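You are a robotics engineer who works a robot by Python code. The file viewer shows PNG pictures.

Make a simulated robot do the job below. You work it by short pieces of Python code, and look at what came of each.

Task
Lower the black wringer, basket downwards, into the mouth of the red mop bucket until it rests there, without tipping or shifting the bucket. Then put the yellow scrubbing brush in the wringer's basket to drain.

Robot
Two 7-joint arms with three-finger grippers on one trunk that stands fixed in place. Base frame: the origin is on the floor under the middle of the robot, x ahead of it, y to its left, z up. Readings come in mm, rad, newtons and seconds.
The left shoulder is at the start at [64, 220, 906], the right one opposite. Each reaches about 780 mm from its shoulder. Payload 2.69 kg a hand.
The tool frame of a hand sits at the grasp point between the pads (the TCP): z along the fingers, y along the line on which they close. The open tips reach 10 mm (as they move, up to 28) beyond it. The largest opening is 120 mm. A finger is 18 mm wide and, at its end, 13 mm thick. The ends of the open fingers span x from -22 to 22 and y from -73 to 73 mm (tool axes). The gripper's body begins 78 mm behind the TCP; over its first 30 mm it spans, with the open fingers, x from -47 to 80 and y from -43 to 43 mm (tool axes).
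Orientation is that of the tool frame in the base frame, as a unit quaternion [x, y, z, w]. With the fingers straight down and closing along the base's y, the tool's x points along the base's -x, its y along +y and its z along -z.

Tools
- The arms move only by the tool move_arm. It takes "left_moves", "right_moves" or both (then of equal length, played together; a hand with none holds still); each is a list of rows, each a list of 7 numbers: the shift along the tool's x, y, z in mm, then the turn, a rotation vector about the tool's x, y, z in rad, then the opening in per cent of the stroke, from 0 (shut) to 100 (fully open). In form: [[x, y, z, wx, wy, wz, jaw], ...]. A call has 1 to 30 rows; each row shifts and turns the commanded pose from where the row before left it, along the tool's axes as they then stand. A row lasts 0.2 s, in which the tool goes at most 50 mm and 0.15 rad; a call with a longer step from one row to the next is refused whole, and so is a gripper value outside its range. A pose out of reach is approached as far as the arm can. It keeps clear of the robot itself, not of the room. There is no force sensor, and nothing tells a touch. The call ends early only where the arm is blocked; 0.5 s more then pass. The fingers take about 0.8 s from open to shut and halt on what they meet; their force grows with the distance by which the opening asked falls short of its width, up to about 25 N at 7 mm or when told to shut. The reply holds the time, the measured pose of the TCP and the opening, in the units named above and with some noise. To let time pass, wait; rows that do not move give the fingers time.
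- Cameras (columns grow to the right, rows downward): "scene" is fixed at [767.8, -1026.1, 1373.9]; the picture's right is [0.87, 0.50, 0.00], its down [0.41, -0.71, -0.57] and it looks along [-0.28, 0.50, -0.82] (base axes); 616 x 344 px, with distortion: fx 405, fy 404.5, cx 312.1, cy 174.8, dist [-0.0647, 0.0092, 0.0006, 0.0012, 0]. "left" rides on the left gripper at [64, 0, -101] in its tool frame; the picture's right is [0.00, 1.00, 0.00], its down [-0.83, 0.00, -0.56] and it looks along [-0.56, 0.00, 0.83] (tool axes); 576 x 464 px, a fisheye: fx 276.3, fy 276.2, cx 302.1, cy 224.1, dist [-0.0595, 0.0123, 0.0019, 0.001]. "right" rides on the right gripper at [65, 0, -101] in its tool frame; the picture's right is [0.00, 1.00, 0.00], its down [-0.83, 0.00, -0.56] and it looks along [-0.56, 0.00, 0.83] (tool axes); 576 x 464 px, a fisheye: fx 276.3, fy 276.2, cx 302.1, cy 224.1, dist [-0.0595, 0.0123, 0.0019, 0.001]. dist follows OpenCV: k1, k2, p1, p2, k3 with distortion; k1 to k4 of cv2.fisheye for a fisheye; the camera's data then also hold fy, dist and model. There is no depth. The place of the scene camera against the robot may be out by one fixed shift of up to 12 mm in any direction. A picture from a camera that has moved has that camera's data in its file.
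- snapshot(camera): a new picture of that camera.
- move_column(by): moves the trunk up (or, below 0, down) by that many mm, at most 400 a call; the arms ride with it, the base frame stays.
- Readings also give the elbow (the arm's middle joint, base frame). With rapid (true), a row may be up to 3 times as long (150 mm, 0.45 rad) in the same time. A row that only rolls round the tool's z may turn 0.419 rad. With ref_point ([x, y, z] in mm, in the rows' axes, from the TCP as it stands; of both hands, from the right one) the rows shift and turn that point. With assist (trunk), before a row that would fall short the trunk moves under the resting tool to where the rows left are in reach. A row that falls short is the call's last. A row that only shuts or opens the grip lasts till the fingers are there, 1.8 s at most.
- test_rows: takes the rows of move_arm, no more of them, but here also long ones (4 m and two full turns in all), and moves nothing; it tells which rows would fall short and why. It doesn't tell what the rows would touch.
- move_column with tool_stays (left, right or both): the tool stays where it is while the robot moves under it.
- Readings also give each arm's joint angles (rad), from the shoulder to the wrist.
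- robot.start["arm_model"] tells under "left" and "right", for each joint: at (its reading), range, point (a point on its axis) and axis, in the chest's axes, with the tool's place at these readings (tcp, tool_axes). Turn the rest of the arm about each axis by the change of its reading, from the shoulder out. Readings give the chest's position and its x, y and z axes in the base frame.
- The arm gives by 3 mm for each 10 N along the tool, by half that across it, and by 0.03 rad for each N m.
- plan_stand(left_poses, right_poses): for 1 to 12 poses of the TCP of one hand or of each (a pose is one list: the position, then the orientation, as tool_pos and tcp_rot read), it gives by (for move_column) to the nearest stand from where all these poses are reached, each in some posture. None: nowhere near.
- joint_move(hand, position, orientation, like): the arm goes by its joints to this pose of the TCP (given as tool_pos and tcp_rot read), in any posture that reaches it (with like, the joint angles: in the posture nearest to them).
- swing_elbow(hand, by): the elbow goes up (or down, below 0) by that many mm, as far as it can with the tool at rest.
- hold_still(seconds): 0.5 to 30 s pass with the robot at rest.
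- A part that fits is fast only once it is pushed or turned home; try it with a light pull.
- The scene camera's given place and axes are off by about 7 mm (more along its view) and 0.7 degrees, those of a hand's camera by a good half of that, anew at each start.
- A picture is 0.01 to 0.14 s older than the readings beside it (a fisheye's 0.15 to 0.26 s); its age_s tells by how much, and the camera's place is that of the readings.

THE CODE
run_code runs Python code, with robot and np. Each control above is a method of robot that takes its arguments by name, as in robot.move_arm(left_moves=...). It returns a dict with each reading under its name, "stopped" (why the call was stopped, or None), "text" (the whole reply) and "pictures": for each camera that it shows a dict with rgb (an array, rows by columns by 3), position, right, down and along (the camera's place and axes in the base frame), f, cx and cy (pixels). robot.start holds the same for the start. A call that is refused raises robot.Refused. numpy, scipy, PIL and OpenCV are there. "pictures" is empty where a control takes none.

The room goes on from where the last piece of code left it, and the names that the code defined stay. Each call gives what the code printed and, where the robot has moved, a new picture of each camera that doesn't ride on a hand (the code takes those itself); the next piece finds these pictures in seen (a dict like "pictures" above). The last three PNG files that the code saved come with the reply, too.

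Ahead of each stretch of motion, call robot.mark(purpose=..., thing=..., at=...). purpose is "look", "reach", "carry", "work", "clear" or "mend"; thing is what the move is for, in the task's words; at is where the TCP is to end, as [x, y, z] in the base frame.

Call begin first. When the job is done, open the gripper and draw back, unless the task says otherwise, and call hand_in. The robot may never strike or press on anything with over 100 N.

Request:
begin()

```text
The code runs in /workdir/runs/start0.
time_s: 0.0
left_tool_pos: [340.2, -47.5, 533.3]
left_tcp_rot: [0.0, 1.0, -0.001, 0.0]
left_finger_gap: 119.8
left_joint angles: [2.047, 0.01, 1.136, 1.695, 1.417, 1.152, -1.403]
left_elbow: [354.4, 195.3, 867.5]
right_tool_pos: [244.7, -323.0, 590.7]
right_tcp_rot: [0.0, 1.0, 0.0, 0.0]
right_finger_gap: 120.0
right_joint angles: [2.946, 0.396, -0.354, 2.506, 0.115, 0.204, -0.637]
right_elbow: [265.7, -343.7, 1080.6]
trunk travel left (down, up): [-277.0, 161.0]
chest position: [47.3, 0.4, 916.3]
chest axes: [[0.8456, 0.0, -0.5338], [0.0, 1.0, 0.0], [0.5338, 0.0, 0.8456]]
at 0 s; pictures: scene
```

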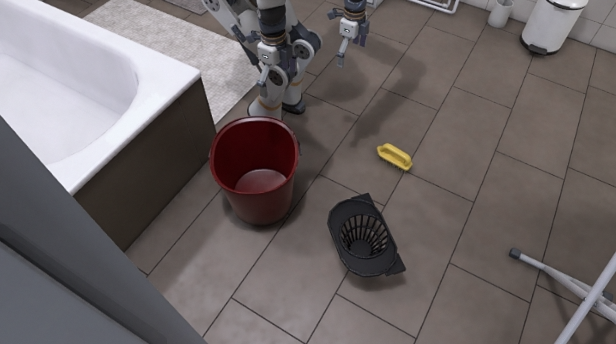

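```python
from PIL import Image
import cv2, json
print(robot.start.keys())
for k,v in robot.start.items():
    if k not in('pictures',): print(k, v)
sc=robot.start['pictures']['scene']
print({k:v for k,v in sc.items() if k!='rgb'})
Image.fromarray(sc['rgb']).resize((616*3,344*3),Image.LANCZOS).save('s0.png')
L=robot.snapshot(camera='left'); R=robot.snapshot(camera='right')
l0=L['pictures']['left']; r0=R['pictures']['right']
print({k:v for k,v in l0.items() if k!='rgb'})
print({k:v for k,v in r0.items() if k!='rgb'})
Image.fromarray(l0['rgb']).resize((576*2,464*2),Image.LANCZOS).save('l0.png')
Image.fromarray(r0['rgb']).resize((576*2,464*2),Image.LANCZOS).save('r0.png')
```

```text
dict_keys(['stopped', 'text', 'time_s', 'left_tool_pos', 'left_tcp_rot', 'left_finger_gap', 'left_joint angles', 'left_elbow', 'right_tool_pos', 'right_tcp_rot', 'right_finger_gap', 'right_joint angles', 'right_elbow', 'trunk travel left (down, up)', 'chest position', 'chest axes', 'pictures', 'arm_model'])
stopped None
text time_s: 0.0
left_tool_pos: [340.2, -47.5, 533.3]
left_tcp_rot: [0.0, 1.0, -0.001, 0.0]
left_finger_gap: 119.8
left_joint angles: [2.047, 0.01, 1.136, 1.695, 1.417, 1.152, -1.403]
left_elbow: [354.4, 195.3, 867.5]
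right_tool_pos: [244.7, -323.0, 590.7]
right_tcp_rot: [0.0, 1.0, 0.0, 0.0]
right_finger_gap: 120.0
right_joint angles: [2.946, 0.396, -0.354, 2.506, 0.115, 0.204, -0.637]
right_elbow: [265.7, -343.7, 1080.6]
trunk travel left (down, up): [-277.0, 161.0]
chest position: [47.3, 0.4, 916.3]
chest axes: [[0.8456, 0.0, -0.5338], [0.0, 1.0, 0.0], [0.5338, 0.0, 0.8456]]
time_s 0.0
left_tool_pos [340.2, -47.5, 533.3]
left_tcp_rot [0.0, 1.0, -0.001, 0.0]
left_finger_gap 119.8
left_joint angles [2.047, 0.01, 1.136, 1.695, 1.417, 1.152, -1.403]
left_elbow [354.4, 195.3, 867.5]
right_tool_pos [244.7, -323.0, 590.7]
right_tcp_rot [0.0, 1.0, 0.0, 0.0]
right_finger_gap 120.0
right_joint angles [2.946, 0.396, -0.354, 2.506, 0.115, 0.204, -0.637]
right_elbow [265.7, -343.7, 1080.6]
trunk travel left (down, up) [-277.0, 161.0]
chest position [47.3, 0.4, 916.3]
chest axes [[0.8456, 0.0, -0.5338], [0.0, 1.0, 0.0], [0.5338, 0.0, 0.8456]]
arm_model {'left': {'at': [2.0464, 0.00995, 1.13603, 1.69506, 1.41721, 1.15209, -1.40412], 'range': [[-1.15192, 2.96706], [-0.40143, 2.56563], [-2.56563, 2.56563], [0.03491, 2.51327], [-2.86234, 2.86234], [-2.00713, 2.00713], [-3.00197, 3.00197]], 'point': [[20.0, 154.2, 0.0], [20.0, 220.2, 0.0], [97.7, 221.1, 40.0], [284.6, 197.4, 122.9], [317.9, 117.0, 97.9], [334.2, -47.7, 20.4], [363.6, -47.7, -26.1]], 'axis': [[0.0, -1.0, 0.0], [-0.4579, 0.0, 0.889], [-0.889, -0.0099, -0.4579], [0.4116, 0.4212, -0.8082], [-0.0891, 0.9012, 0.4243], [0.8333, -0.1659, 0.5273], [-0.5346, 0.0005, 0.8451]], 'slides': [False, False, False, False, False, False, False], 'tcp': [452.0, -47.8, -165.9], 'tool_axes': [[-0.8451, -0.0001, -0.5346], [0.0002, 1.0, -0.0004], [0.5346, -0.0005, -0.8451]]}, 'right': {'at': [2.94577, 0.39619, -0.3543, 2.50629, 0.11502, 0.20368, -0.63722], 'range':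 [[-1.15192, 2.96706], [-0.40143, 2.56563], [-2.56563, 2.56563], [0.03491, 2.51327], [-2.86234, 2.86234], [-2.00713, 2.00713], [-3.00197, 3.00197]], 'point': [[20.0, -154.2, 0.0], [20.0, -220.2, 0.0], [35.7, -253.9, 79.1], [97.6, -341.7, 254.6], [154.2, -345.1, 184.0], [224.7, -323.0, 16.8], [254.1, -323.0, -29.7]], 'axis': [[0.0, -1.0, 0.0], [0.9809, 0.0, -0.1946], [0.1795, -0.3859, 0.9049], [0.4107, 0.8652, 0.2875], [0.386, 0.1207, -0.9146], [-0.5028, -0.8037, -0.3182], [0.5344, 0.0004, -0.8452]], 'slides': [False, False, False, False, False, False, False], 'tcp': [342.5, -322.9, -169.5], 'tool_axes': [[-0.8452, 0.0, -0.5344], [-0.0002, 1.0, 0.0003], [0.5344, 0.0004, -0.8452]]}}
{'position': array([  767.8, -1026.1,  1373.9]), 'right': array([0.8677, 0.4971, 0.    ]), 'down': array([ 0.4078, -0.7117, -0.572 ]), 'along': array([-0.2843,  0.4963, -0.8203]), 'f': 405.0, 'cx': 312.1, 'cy': 174.8, 'fy': 404.5, 'dist': array([-0.0647,  0.0092,  0.0006,  0.0012,  0.    ]), 'model': 'radial', 'age_s': 0.105}
{'position': array([275. , -46. , 636.1]), 'right': array([ 0.0068,  1.    , -0.0017]), 'down': array([ 0.8317, -0.0048,  0.5553]), 'along': array([ 0.5553, -0.0052, -0.8317]), 'f': 276.3, 'cx': 302.1, 'cy': 224.1, 'fy': 276.2, 'dist': array([-0.0595,  0.0123,  0.0019,  0.001 ]), 'model': 'fisheye', 'age_s': 0.192}
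{'position': array([ 181.6, -323.5,  690.2]), 'right': array([-0.0045,  1.    , -0.0012]), 'down': array([0.8303, 0.0044, 0.5572]), 'along': array([ 0.5572,  0.0015, -0.8304]), 'f': 276.3, 'cx': 302.1, 'cy': 224.1, 'fy': 276.2, 'dist': array([-0.0595,  0.0123,  0.0019,  0.001 ]), 'model': 'fisheye', 'age_s': 0.214}
at 0 s; pictures: s0.png, l0.png, r0.png
```

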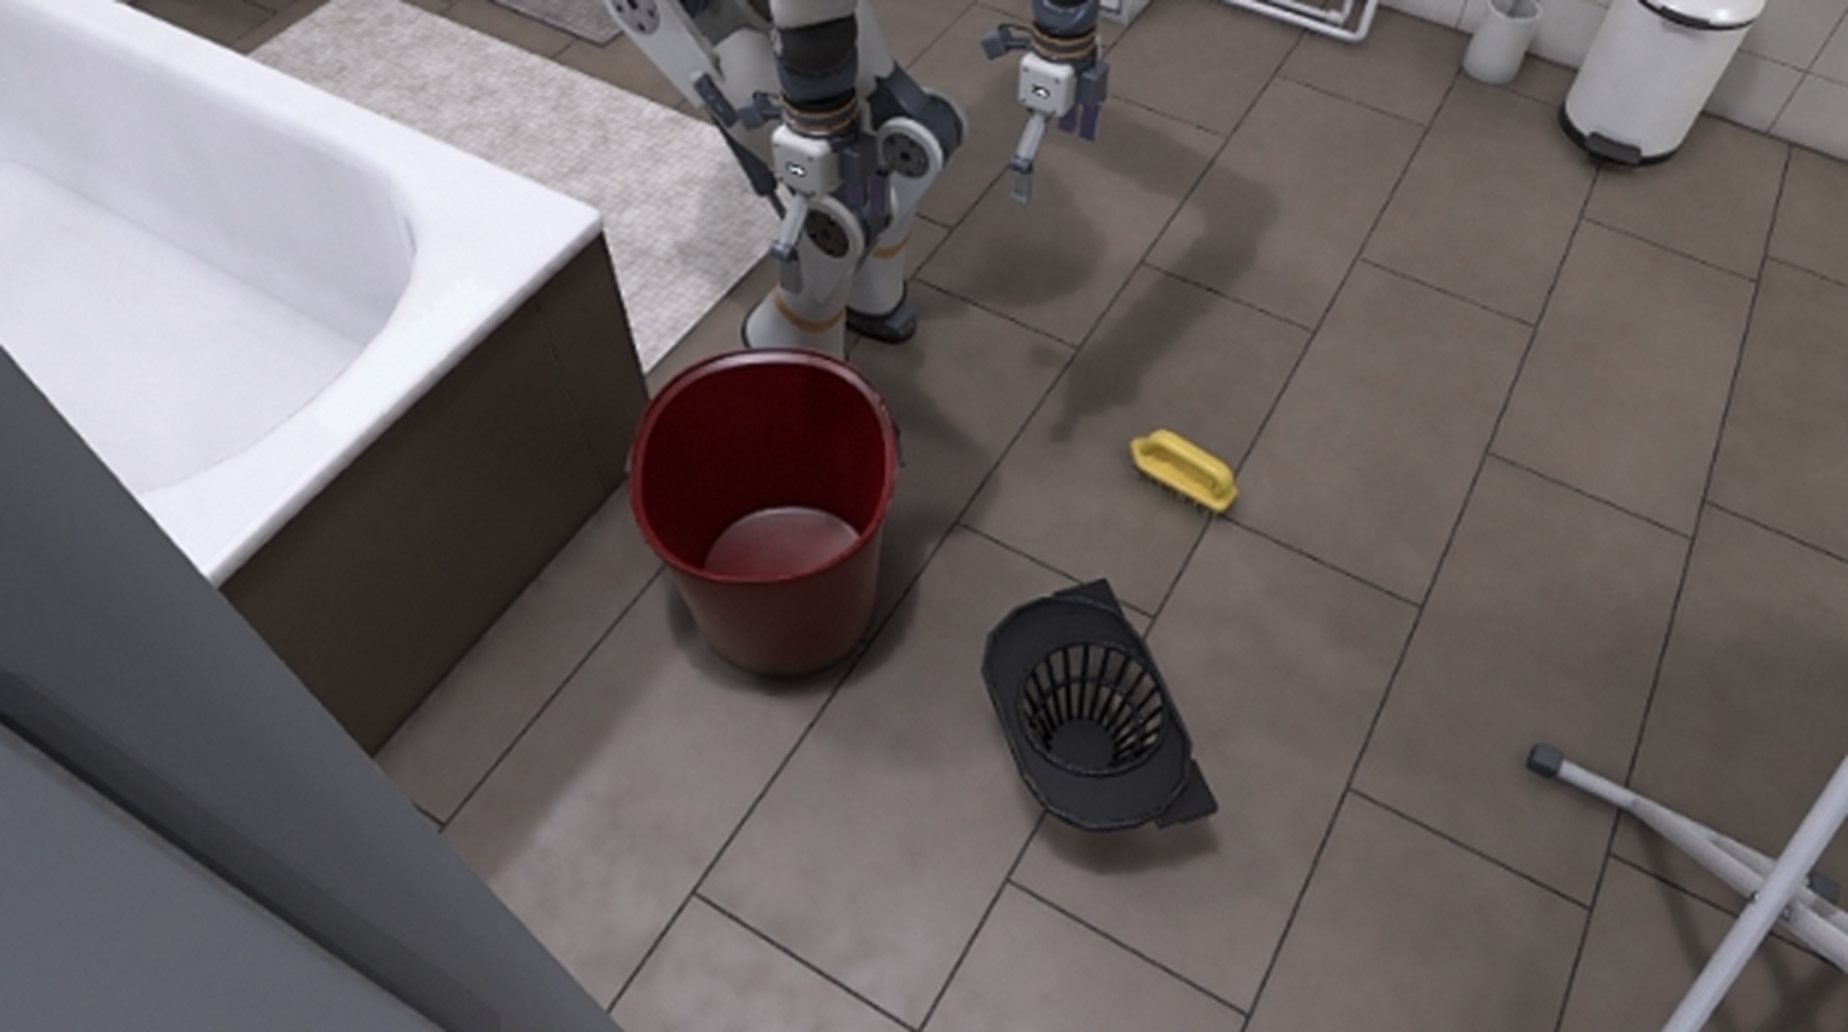

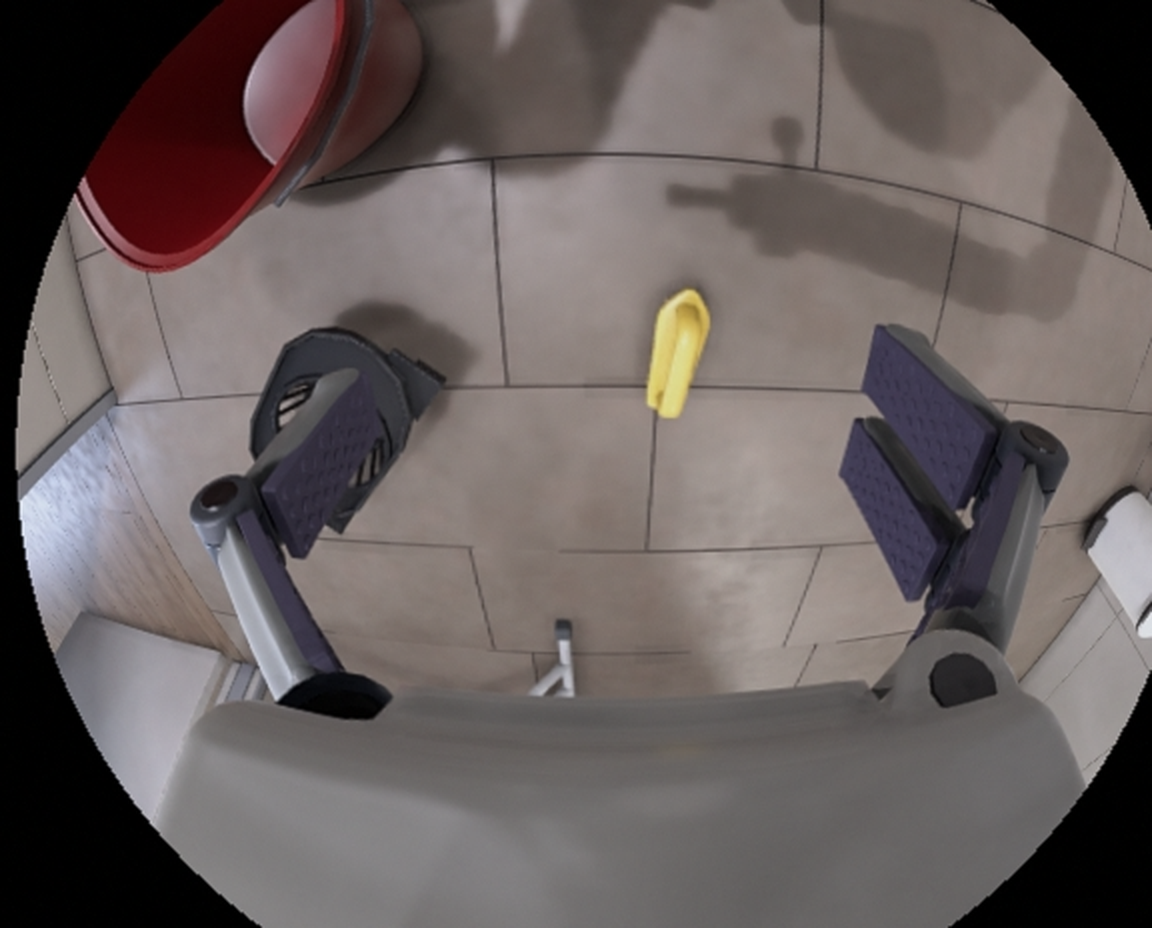

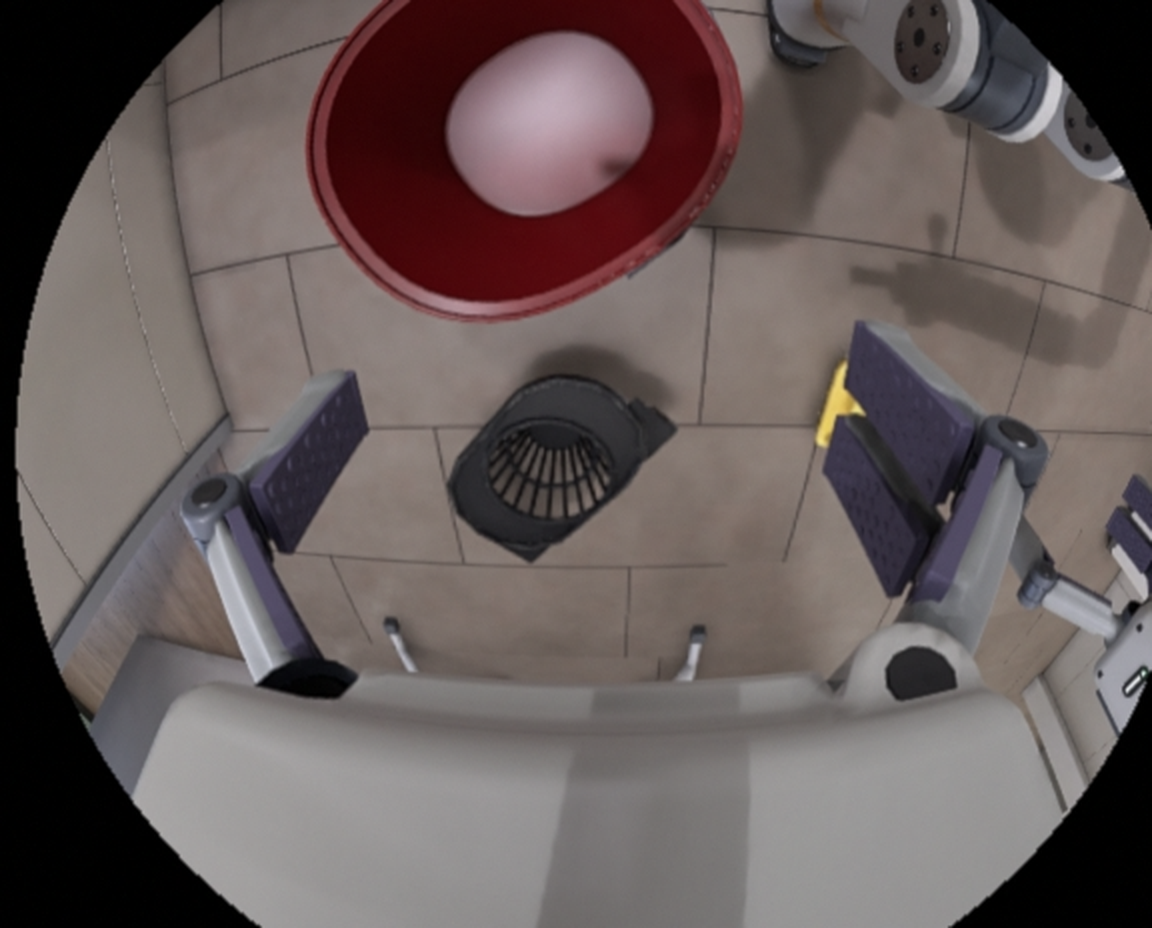

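```python
from scipy.spatial.transform import Rotation as Rot
from scipy.optimize import least_squares
def camR(c): 
    M=np.array([c['right'],c['down'],c['along']],float)
    U,_,Vt=np.linalg.svd(M); return U@Vt
def K(c): return np.array([[c['f'],0,c['cx']],[0,c['fy'],c['cy']],[0,0,1.]])
def proj(c,P):
    P=np.atleast_2d(np.array(P,float)); X=(P-c['position'])@camR(c).T
    d=np.array(c['dist'],float)
    if c['model']=='fisheye':
        r=np.hypot(X[:,0],X[:,1]); th=np.arctan2(r,X[:,2])
        td=th*(1+d[0]*th**2+d[1]*th**4+d[2]*th**6+d[3]*th**8)
        s=td/np.maximum(r,1e-9)
        return np.c_[c['f']*X[:,0]*s+c['cx'],c['fy']*X[:,1]*s+c['cy']]
    return cv2.projectPoints(X,np.zeros(3),np.zeros(3),K(c),d)[0][:,0]
def ray(c,uv):
    uv=np.atleast_2d(np.array(uv,float)); d=np.array(c['dist'],float)
    if c['model']=='fisheye':
        x=(uv[:,0]-c['cx'])/c['f']; y=(uv[:,1]-c['cy'])/c['fy']; td=np.hypot(x,y); th=td.copy()
        for i in range(20):
            th=th-(th*(1+d[0]*th**2+d[1]*th**4+d[2]*th**6+d[3]*th**8)-td)/(1+3*d[0]*th**2+5*d[1]*th**4+7*d[2]*th**6+9*d[3]*th**8)
        v=np.c_[np.sin(th)*x/np.maximum(td,1e-9),np.sin(th)*y/np.maximum(td,1e-9),np.cos(th)]
    else:
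        n=cv2.undistortPoints(uv[:,None,:],K(c),d)[:,0]; v=np.c_[n,np.ones(len(n))]; v/=np.linalg.norm(v,axis=1)[:,None]
    return v@camR(c)
def onz(c,uv,z):
    v=ray(c,uv); t=(z-c['position'][2])/v[:,2]; return c['position']+v*t[:,None]
def tri(obs):
    A=np.zeros((3,3)); b=np.zeros(3); rs=[]
    for c,uv in obs:
        v=ray(c,uv)[0]; M=np.eye(3)-np.outer(v,v); A+=M; b+=M@c['position']; rs.append((M,c['position']))
    P=np.linalg.solve(A,b); return P,[round(float(np.linalg.norm(M@(P-p))),1) for M,p in rs]
def snap(name,n=6):
    ps=[robot.snapshot(camera=name)['pictures'][name] for i in range(n)]
    c=dict(ps[-1]); c['rgb']=np.mean([p['rgb'].astype(float) for p in ps],0)
    for k in('position','right','down','along'): c[k]=np.mean([p[k] for p in ps],0)
    return c
def crop(c,x0,y0,x1,y1,s,fn,gamma=1.0,pts=None,grid=True,lines=None):
    im=np.clip(c['rgb'].astype(float)/255,0,1)**gamma*255
    im=im[y0:y1,x0:x1].astype(np.float32)
    im=np.clip(cv2.resize(im,None,fx=s,fy=s,interpolation=cv2.INTER_CUBIC),0,255).astype(np.uint8).copy()
    T=lambda u,v:(int(round((u-x0+.5)*s-.5)),int(round((v-y0+.5)*s-.5)))
    if grid:
        st=10 if s>=5 else 20
        for u in range((x0//st+1)*st,x1,st):
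            a=T(u,y0)[0]; cv2.line(im,(a,0),(a,8),(255,255,0),1); cv2.putText(im,str(u),(a-12,20),0,0.38,(255,255,0),1)
        for v in range((y0//st+1)*st,y1,st):
            a=T(x0,v)[1]; cv2.line(im,(0,a),(8,a),(255,255,0),1); cv2.putText(im,str(v),(10,a+4),0,0.38,(255,255,0),1)
    if pts is not None:
        for u,v in pts: cv2.circle(im,T(u,v),2,(0,255,0),-1)
    if lines is not None:
        for ln,col in lines:
            cv2.polylines(im,[np.array([T(u,v) for u,v in ln],np.int32)],False,col,1,cv2.LINE_AA)
    Image.fromarray(im).save(fn)
S0=snap('scene',10); L0=snap('left',10); R0=snap('right',10)
crop(S0,310,180,420,295,9,'a.png',0.6)
crop(R0,215,175,350,290,8,'b.png',0.6)
crop(L0,115,150,235,275,8,'c.png',0.6)
```

```text
at 0 s; pictures: a.png, b.png, c.png
```

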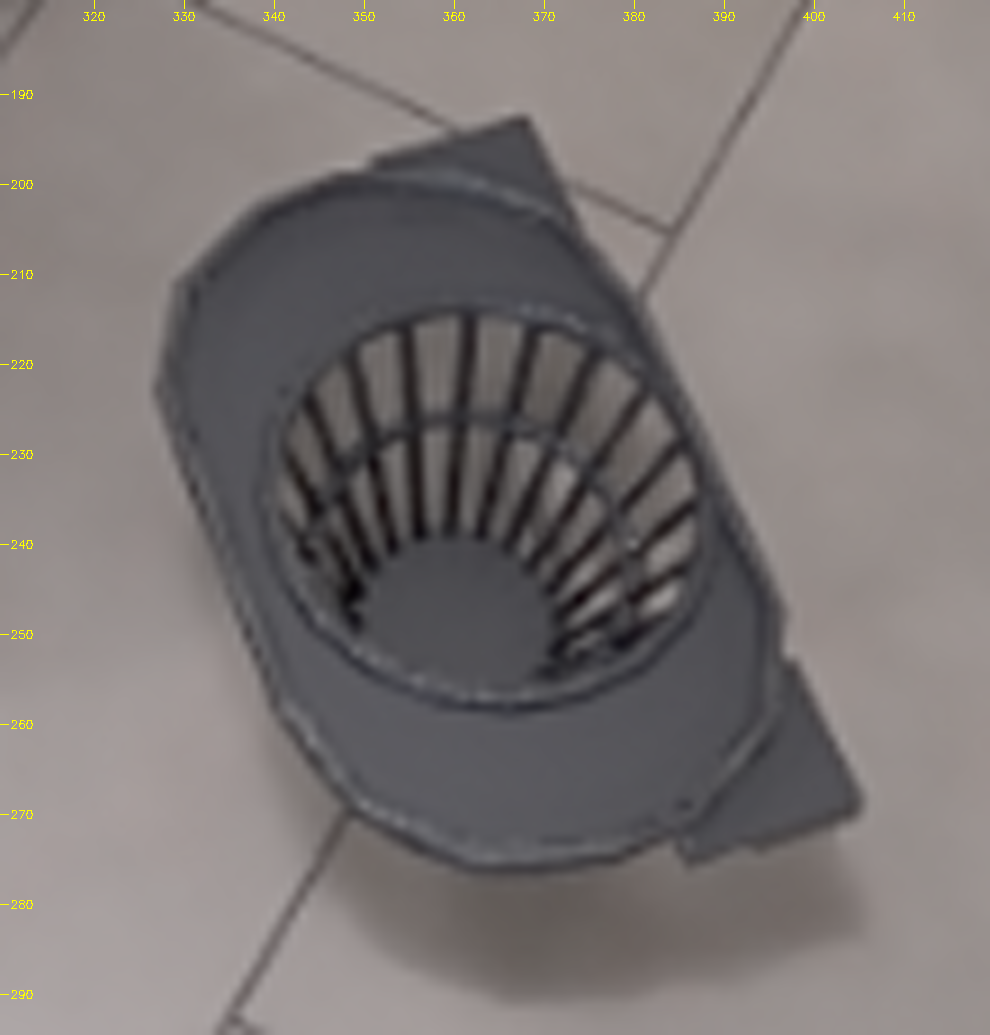

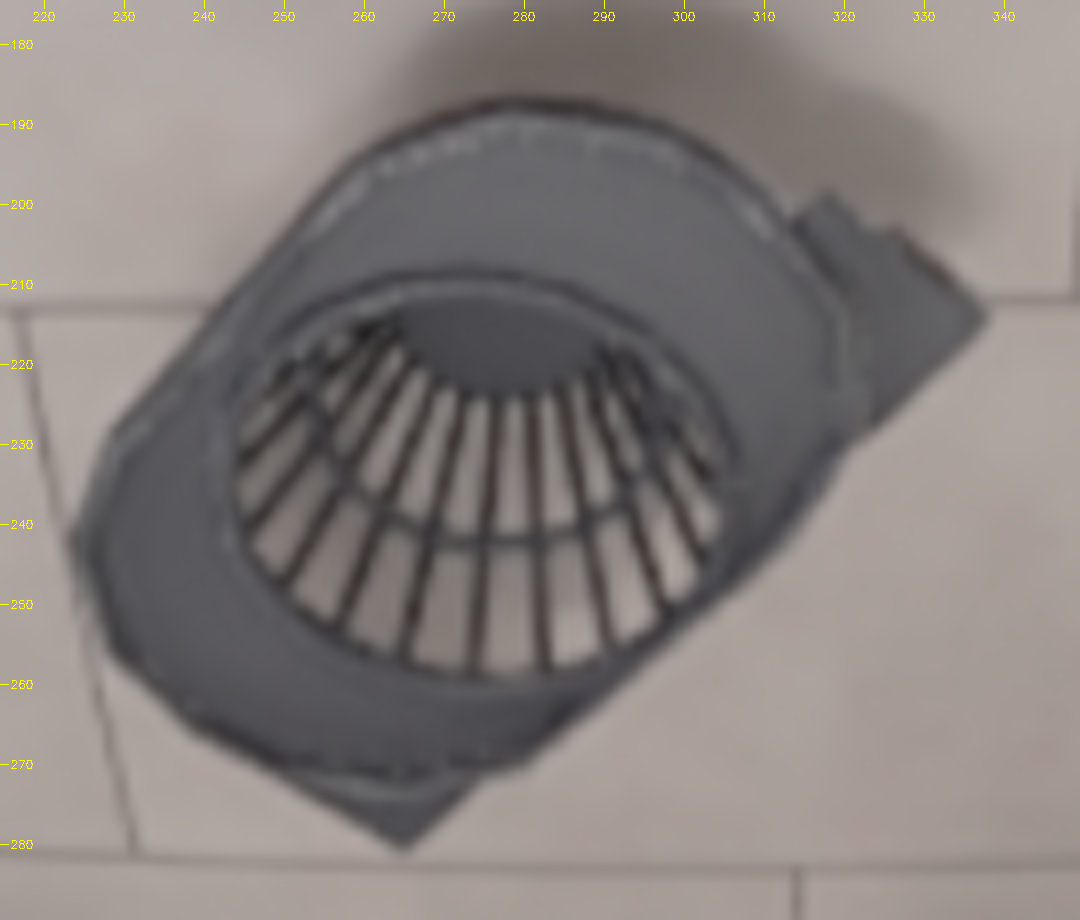

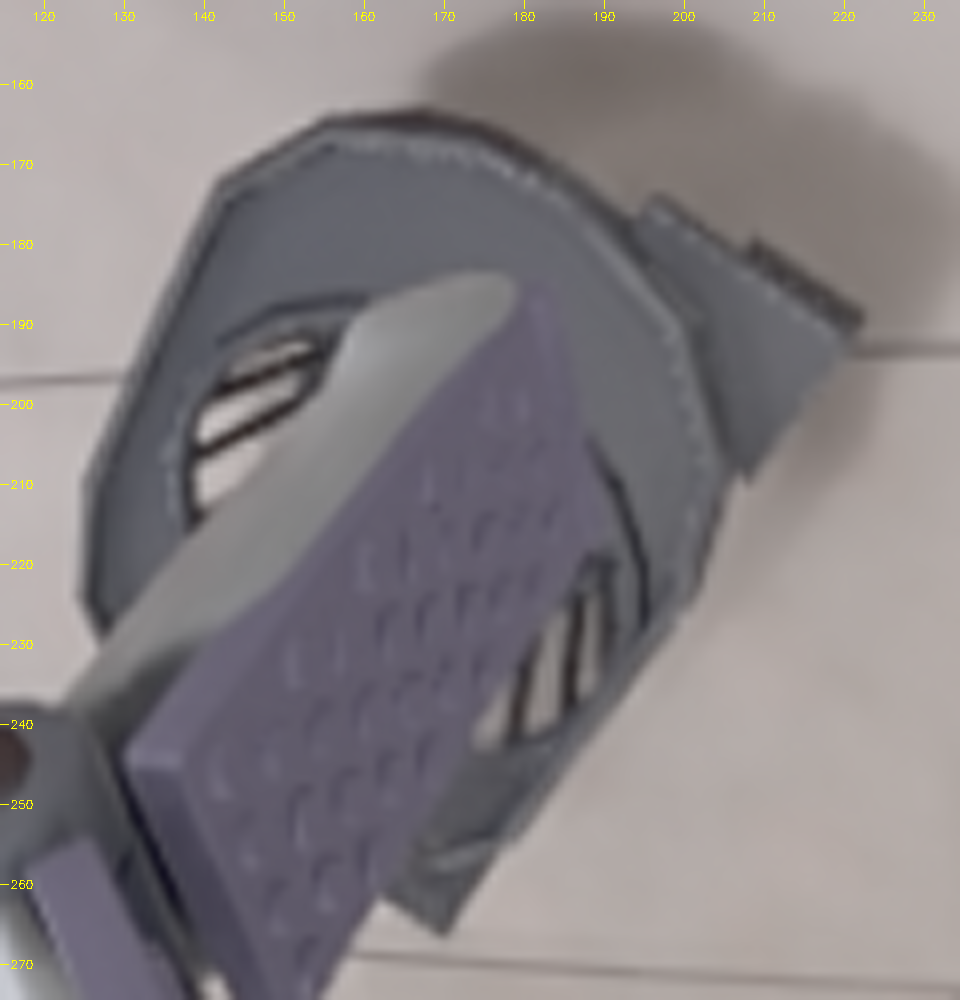

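```python
print('tabA',tri([(S0,(368,192.3)),(R0,(338.3,214)),(L0,(222.5,190))]))
print('tabB',tri([(S0,(405.5,269.3)),(R0,(265,281)),(L0,(170,266.5))]))
print('tabA in',tri([(S0,(350.5,197.3)),(R0,(318.3,198.3)),(L0,(196.5,173.8))]))
print('floor',tri([(S0,(384.5,205.3)),(R0,(350,211.5)),(L0,(253.5,192.5))]))
crop(S0,195,105,315,235,8,'a.png',0.6)
crop(R0,140,0,385,175,5,'b.png',0.6)
crop(L0,25,0,225,150,6,'c.png',0.6)
```

```text
tabA (array([ 544.26884637, -227.12636918,  101.67227541]), [5.3, 4.3, 4.4])
tabB (array([ 782.92229396, -435.53769055,  102.72063937]), [2.1, 2.3, 4.3])
tabA in (array([ 498.24412682, -280.7178458 ,  106.33822745]), [4.7, 3.1, 3.5])
floor (array([ 607.59906685, -177.1380078 ,  -11.40931453]), [4.4, 1.8, 2.6])
at 0 s; pictures: a.png, b.png, c.png
```

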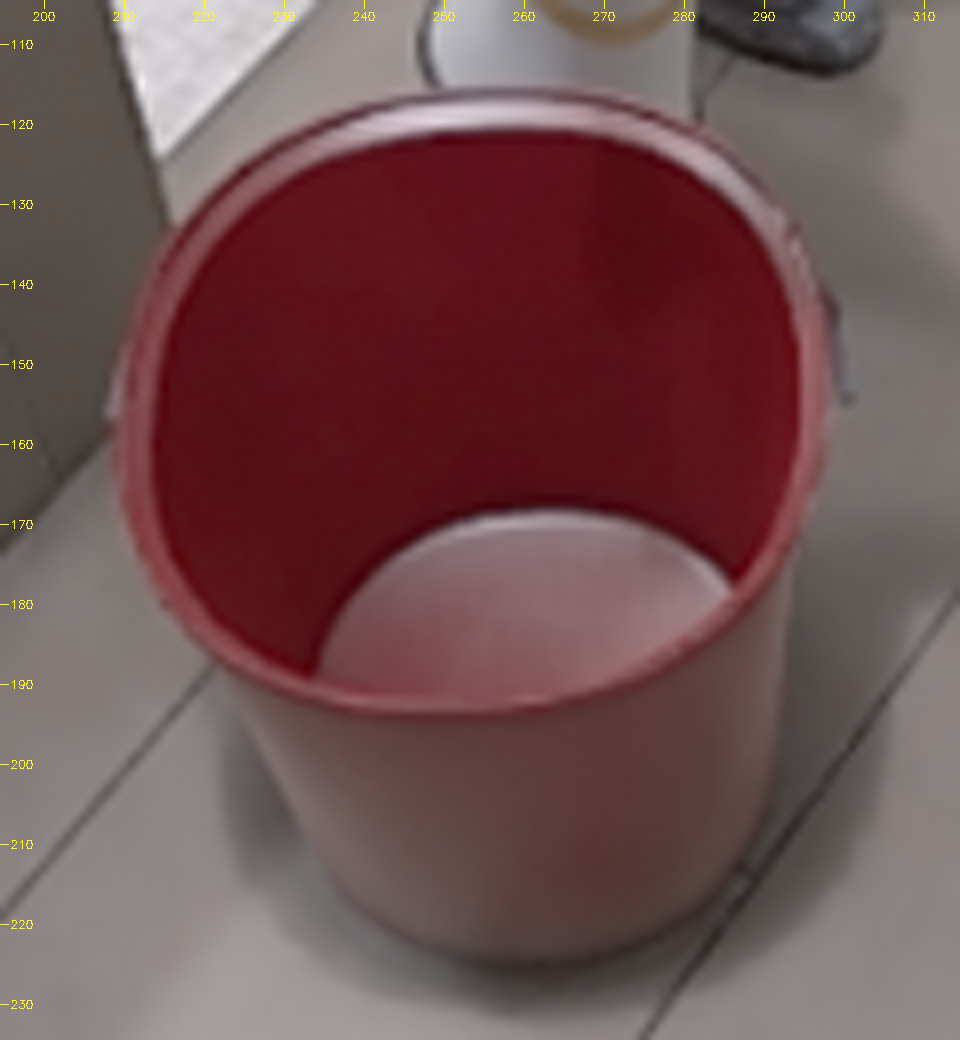

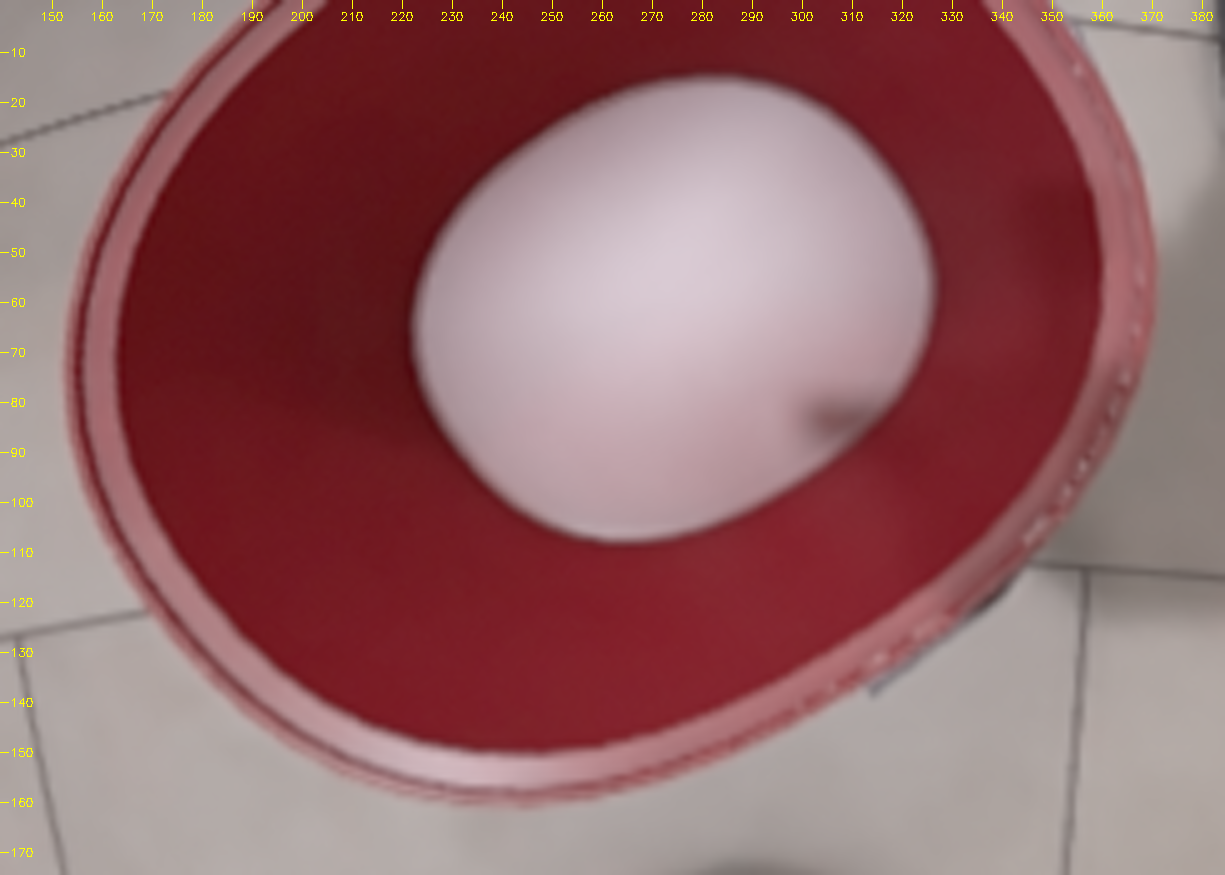

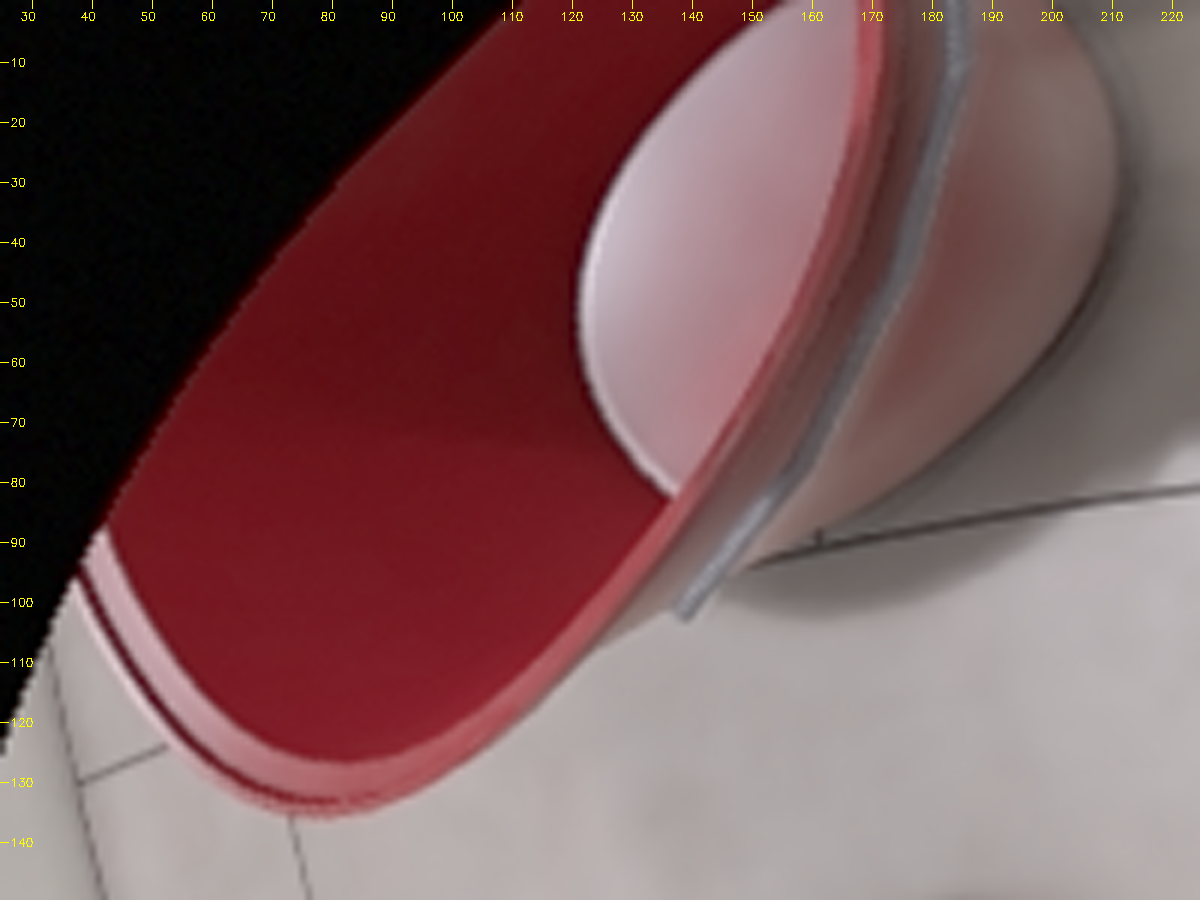

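```python
def ortho(c,z,x0,x1,y0,y1,s,fn=None,gamma=0.6,st=50,polys=None):
    # image: up = +x, left = +y ; s px per mm
    H=int((x1-x0)*s); W=int((y1-y0)*s)
    xs=x1-(np.arange(H)+.5)/s; ys=y1-(np.arange(W)+.5)/s
    X,Y=np.meshgrid(xs,ys,indexing='ij')
    P=np.c_[X.ravel(),Y.ravel(),np.full(X.size,z)]
    if c['model']=='fisheye': uv=proj(c,P)
    else:
        Xc=(P-c['position'])@camR(c).T; x=Xc[:,0]/Xc[:,2]; y=Xc[:,1]/Xc[:,2]; r2=x*x+y*y; d=c['dist']
        rad=1+d[0]*r2+d[1]*r2*r2
        uv=np.c_[c['f']*(x*rad+2*d[2]*x*y+d[3]*(r2+2*x*x))+c['cx'],c['fy']*(y*rad+d[2]*(r2+2*y*y)+2*d[3]*x*y)+c['cy']]
    im=cv2.remap((np.clip(c['rgb']/255.,0,1)**gamma*255).astype(np.float32),uv[:,0].reshape(H,W).astype(np.float32),uv[:,1].reshape(H,W).astype(np.float32),cv2.INTER_CUBIC)
    im=np.clip(im,0,255).astype(np.uint8).copy()
    if st:
        for x in range(int(np.ceil(x0/st))*st,int(x1),st):
            a=int((x1-x)*s); cv2.line(im,(0,a),(8,a),(255,255,0),1); cv2.putText(im,str(x),(10,a+4),0,0.38,(255,255,0),1)
            for y in range(int(np.ceil(y0/st))*st,int(y1),st):
                cv2.circle(im,(int((y1-y)*s),a),1,(0,255,255),-1)
        for y in range(int(np.ceil(y0/st))*st,int(y1),st):
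            a=int((y1-y)*s); cv2.line(im,(a,0),(a,8),(255,255,0),1); cv2.putText(im,str(y),(a-14,20),0,0.38,(255,255,0),1)
    if polys:
        for p,col in polys:
            cv2.polylines(im,[np.round(np.c_[(y1-p[:,1])*s,(x1-p[:,0])*s]).astype(np.int32)],False,col,1,cv2.LINE_AA)
    if fn: Image.fromarray(im).save(fn)
    return im
for c,fn in((S0,'a.png'),(R0,'b.png'),(L0,'c.png')): ortho(c,0,0,1200,-850,650,0.8,fn,st=100)
```

```text
at 0 s; pictures: a.png, b.png, c.png
```

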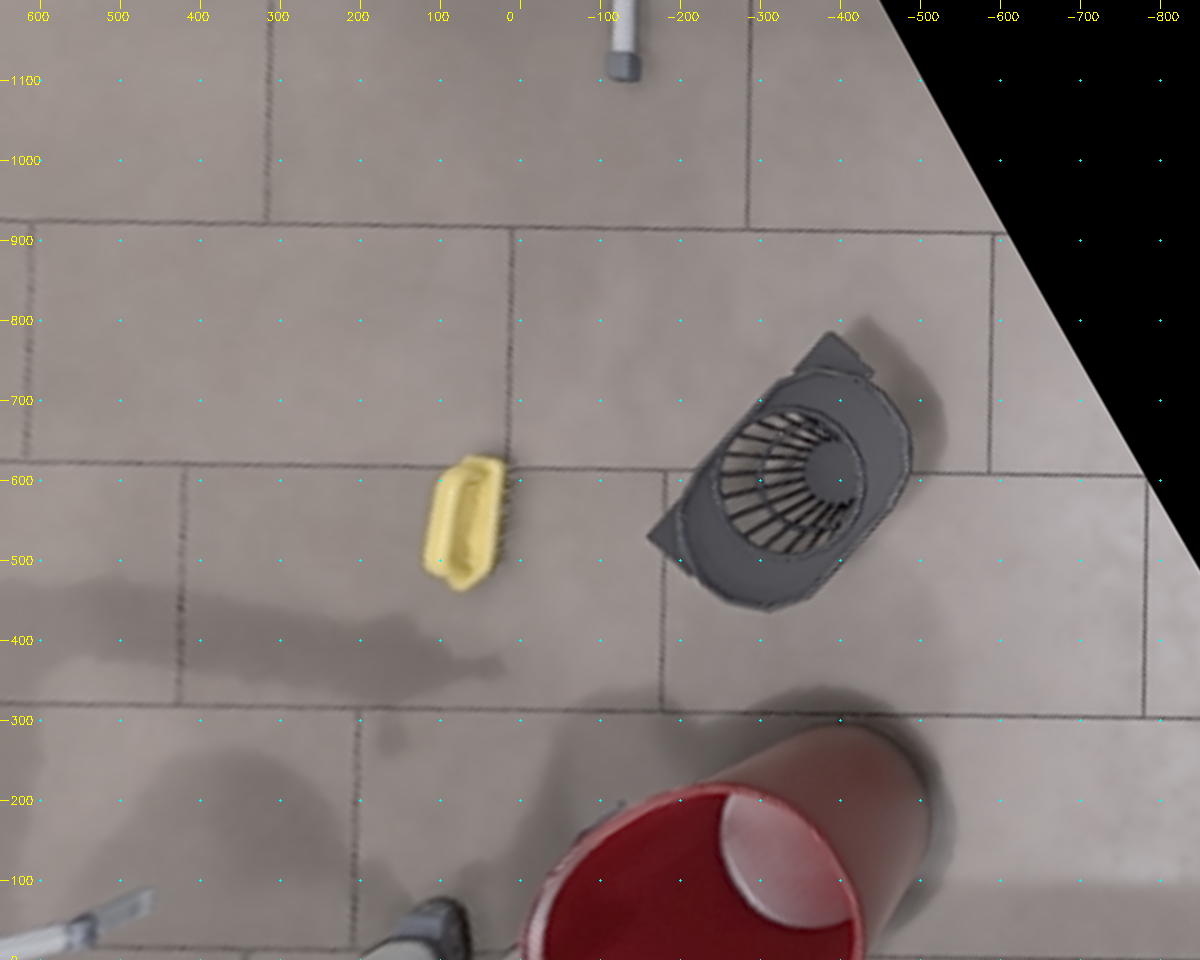

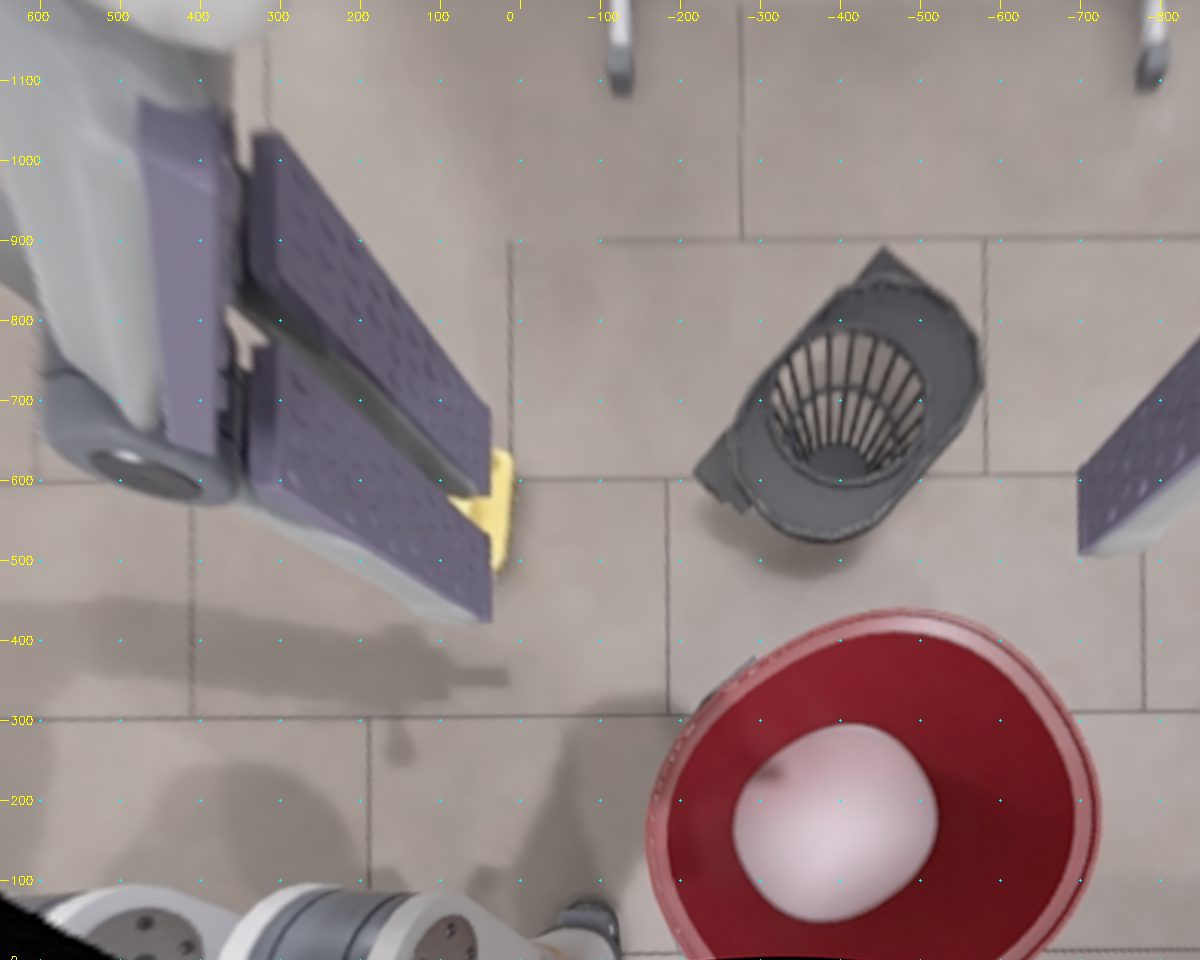

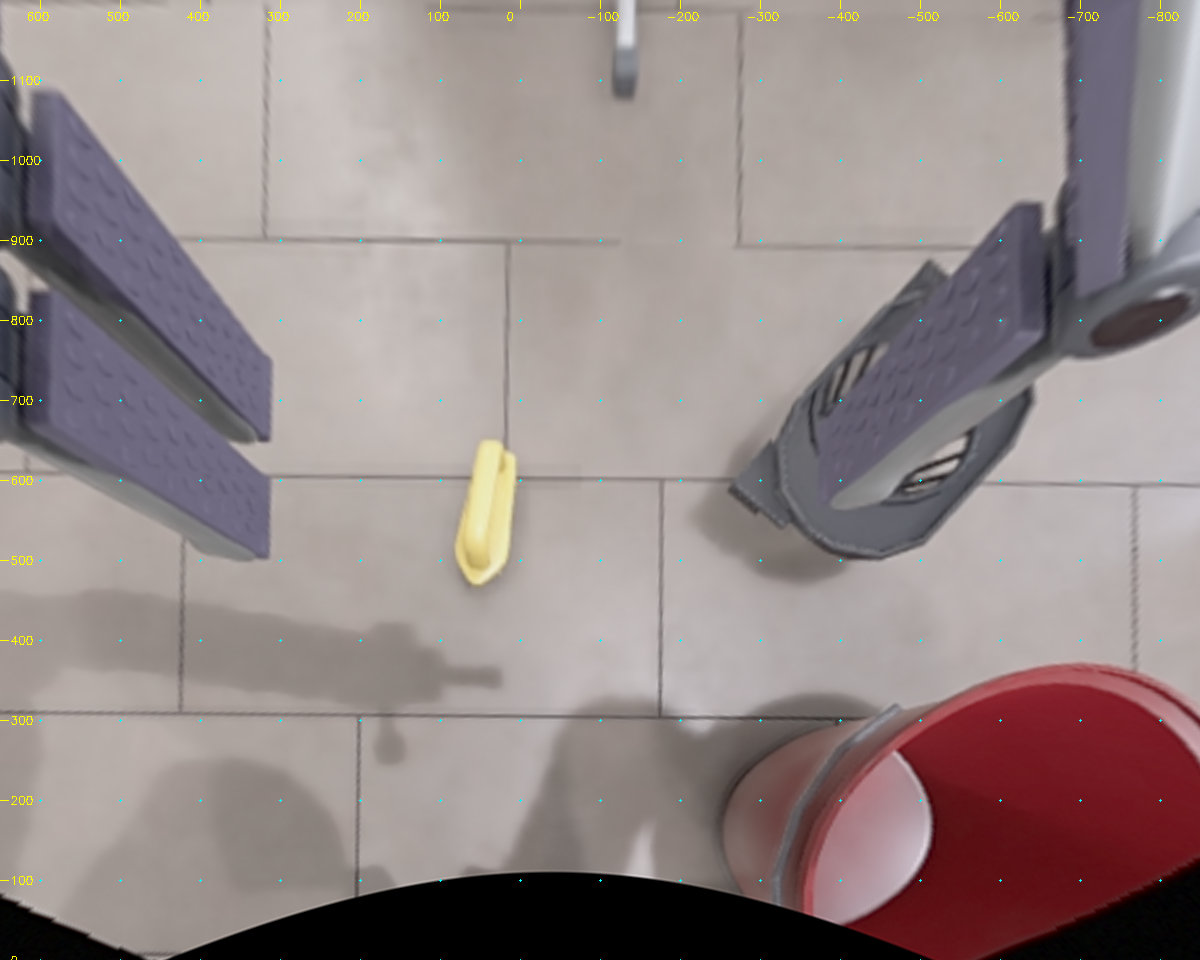

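```python
from scipy.ndimage import map_coordinates, gaussian_filter
# tile lines: ('x', row index, y range) and ('y', key, offset, row)
def corr(c,p):
    d=dict(c); Rm=camR(c)
    Rn=Rot.from_rotvec(p[3:6]).as_matrix()@Rm   # rotation in camera axes
    d['right'],d['down'],d['along']=Rn; d['position']=c['position']+p[:3]@Rm
    return d
yo={0:198,1:-180,2:12,3:-280}
def gridlines():
    Ls=[]
    for i in range(0,5): 
        for y in np.arange(-800,700,25): Ls.append(('x',i,0,y))
    for r in range(4):
        for k in range(-2,3):
            y=yo[r]+600*k
            if -850<y<700:
                for t in np.arange(30,280,20): Ls.append(('y',r,k,t))
    return Ls
def detect(c,g,win=22,thr=5):
    gray=c['rgb'].mean(2); out=[]
    for kind,i,k,t in gridlines():
        if kind=='x': P=np.array([g[0]+g[7]*i,t,0]); n=np.array([1,0,0.]); tt=np.array([0,1.,0])
        else: P=np.array([g[0]+g[7]*i+t,g[2+i]+2*g[7]*k,0]); n=np.array([0,1.,0]); tt=np.array([1.,0,0])
        Rz=Rot.from_euler('z',g[1]).as_matrix(); P=Rz@P; n=Rz@n; tt=Rz@tt
        if (P-c['position'])@c['along']<=0: continue
        s=np.arange(-win,win+.1,.5)
        pr=[]
        for a in(-8,-4,0,4,8):
            uv=proj(c,P+a*tt+s[:,None]*n)
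            pr.append(map_coordinates(gray,[uv[:,1],uv[:,0]],order=3,prefilter=False,cval=0))
        uv=proj(c,P+s[:,None]*n)
        H,W=gray.shape
        if uv.min()<3 or uv[:,0].max()>W-4 or uv[:,1].max()>H-4: continue
        col=np.array([map_coordinates(c['rgb'][:,:,j],[uv[:,1],uv[:,0]],order=1) for j in range(3)])
        pr=np.mean(pr,0); j=np.argmin(pr); med=np.median(pr)
        if j<8 or j>len(s)-9: continue
        e=np.r_[pr[:4],pr[-4:]]
        if med-pr[j]<thr or np.ptp(e)>0.5*(med-pr[j])+2 or med<55 or pr.max()-med>6: continue
        rr=col[0].mean()/col[2].mean()
        if not(1.02<rr<1.35): continue
        w=np.clip(med-pr-0.4*(med-pr[j]),0,None); w[np.abs(s-s[j])>9]=0
        so=(w*s).sum()/w.sum()
        out.append((kind,i,k,proj(c,P+so*n)[0]))
    return out
g0=np.array([5,0,198,-180,12,-280,0,300.])
cams=[S0,L0,R0]
dets=[detect(c,g0,win=28) for c in cams]; print([len(d) for d in dets])
def lineres(c,det,g):
    uv=np.array([d[3] for d in det]); P=onz(c,uv,0)@Rot.from_euler('z',g[1]).as_matrix()
    return np.array([P[j,0]-g[0]-g[7]*d[1] if d[0]=='x' else P[j,1]-g[2+d[1]]-2*g[7]*d[2] for j,d in enumerate(det)])
sig=[np.r_[7,7,9,[0.009]*3],np.r_[2.5,2.5,2.5,[0.005]*3],np.r_[2.5,2.5,2.5,[0.005]*3]]
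def res(x):
    g=x[:8]; r=[[g[6],(g[7]-300)/2]]
    for j,c in enumerate(cams):
        p=x[8+6*j:14+6*j]; e=lineres(corr(c,p),dets[j],g)/1.0
        r+= [np.sign(e)*np.sqrt(2*(np.sqrt(1+e*e)-1)),p/sig[j]]
    return np.concatenate(r)
sol=least_squares(res,np.r_[g0,np.zeros(18)],x_scale=np.r_[1,.001,1,1,1,1,1,1,np.tile([1,1,1,.001,.001,.001],3)])
np.set_printoptions(precision=4,suppress=True,linewidth=150)
x=sol.x; G=x[:8]; print(G); PC={'scene':x[8:14],'left':x[14:20],'right':x[20:26]}; print(PC)
for j,c in enumerate(cams):
    e=lineres(corr(c,x[8+6*j:14+6*j]),dets[j],G); print(np.median(abs(e)),np.percentile(abs(e),90))
S=corr(S0,PC['scene']);Lc=corr(L0,PC['left']);Rc=corr(R0,PC['right'])
print('tabA',tri([(S,(368,192.3)),(Rc,(338.3,214)),(Lc,(222.5,190))]))
print('tabB',tri([(S,(405.5,269.3)),(Rc,(265,281)),(Lc,(170,266.5))]))
print('tabA in',tri([(S,(350.5,197.3)),(Rc,(318.3,198.3)),(Lc,(196.5,173.8))]))
```

```text
[247, 116, 115]
[  11.2717   -0.0012  194.7011 -181.6719   14.2279 -278.2356   -0.      299.0439]
{'scene': array([-1.3373,  0.171 , 13.203 ,  0.0023,  0.0008,  0.0135]), 'left': array([-3.0562,  0.3299,  0.1516,  0.0092,  0.0012,  0.0084]), 'right': array([ 2.6484,  1.8333, -2.5477,  0.0032,  0.0038, -0.0073])}
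0.3023488385804285 0.7735551099095592
0.2328405690975046 1.0447754780784635
0.2872782304755219 0.9138072673201467
tabA (array([ 545.0403, -230.0766,  109.4367]), [1.1, 1.8, 1.5])
tabB (array([ 781.9323, -435.9289,  112.9743]), [0.1, 0.4, 0.4])
tabA in (array([ 500.0052, -283.2766,  112.7979]), [0.9, 0.5, 0.5])
at 0 s; pictures: none, as the robot has not moved
```

```python
# inner rim edge points, picked by hand from the enlargements
def P_(x0,y0,s,pts): return np.array([[x0+(a+.5)/s-.5,y0+(b+.5)/s-.5] for a,b in pts])
rimS=P_(195,105,8,[(520,129),(440,133),(360,149),(280,183),(210,250),(168,330),(152,420),(158,500),(190,575),(250,640),(320,677),(420,697),(520,694),(620,667),(700,613),(765,530),(798,430),(802,350),(785,265),(740,196),(680,155),(600,134)])
rimR=P_(140,0,5,[(325,2),(250,66),(180,150),(135,250),(117,350),(126,450),(170,545),(250,640),(340,708),(440,746),(540,752),(640,735),(750,692),(850,637),(950,565),(1030,480),(1085,380),(1103,280),(1090,180),(1045,85),(985,2)])
rimL=P_(25,0,6,[(108,530),(140,615),(190,695),(260,748),(340,762),(420,745),(500,695),(580,615),(660,512),(740,400),(800,285),(840,170),(856,50)])
def sup(p,t):
    cx,cy,z,a,b,n,th=p
    c,s=np.cos(t),np.sin(t); X=a*np.sign(c)*abs(c)**(2/n); Y=b*np.sign(s)*abs(s)**(2/n)
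    return np.c_[cx+X*np.cos(th)-Y*np.sin(th),cy+X*np.sin(th)+Y*np.cos(th),np.full(len(t),z)]
def supres(p,obs):
    cx,cy,z,a,b,n,th=p; r=[]
    for c,uv in obs:
        P=onz(c,uv,z); dx=P[:,0]-cx; dy=P[:,1]-cy
        X=dx*np.cos(th)+dy*np.sin(th); Y=-dx*np.sin(th)+dy*np.cos(th)
        f=(abs(X/a)**n+abs(Y/b)**n)**(1/n); r.append((f-1)/f*np.hypot(X,Y))
    return np.concatenate(r)
obs=[(S,rimS),(Rc,rimR),(Lc,rimL)]
so=least_squares(supres,[180,-390,280,160,135,2.3,-0.9],args=(obs,)); BK=so.x; print(BK,np.degrees(BK[6])); print(np.round(so.fun,1))
t=np.linspace(0,2*np.pi,200)
ims=[ortho(c,BK[2],-30,400,-620,-170,1.3,polys=[(sup(BK,t),(0,255,0))]) for c in (S,Rc,Lc)]
Image.fromarray(np.hstack(ims)).save('a.png')
ims=[ortho(c,112,450,830,-540,-190,2.4,gamma=.5) for c in (S,Rc)]
Image.fromarray(np.hstack(ims)).save('b.png')
```

```text
[ 173.6011 -389.8124  274.9467  153.0605  137.3288    2.2774   -1.0352] -59.310479105698064
[-3.2 -3.6 -2.3  1.   1.3  1.7  0.4 -1.5 -3.2 -2.5 -0.9  1.   1.1  0.5 -1.8 -2.1 -0.7  0.3  1.6  2.7  2.  -1.4  1.   1.1  1.4  0.  -0.   1.2  0.6
 -1.3 -1.3 -0.3 -0.4 -0.4 -1.  -1.3 -1.6 -1.4 -0.4  0.3  1.2  1.   1.2 -1.7  1.5  3.2  1.8  0.1  0.8  1.2  0.7 -1.   0.1  0.7  1.4  1.7]
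at 0 s; pictures: a.png, b.png
```

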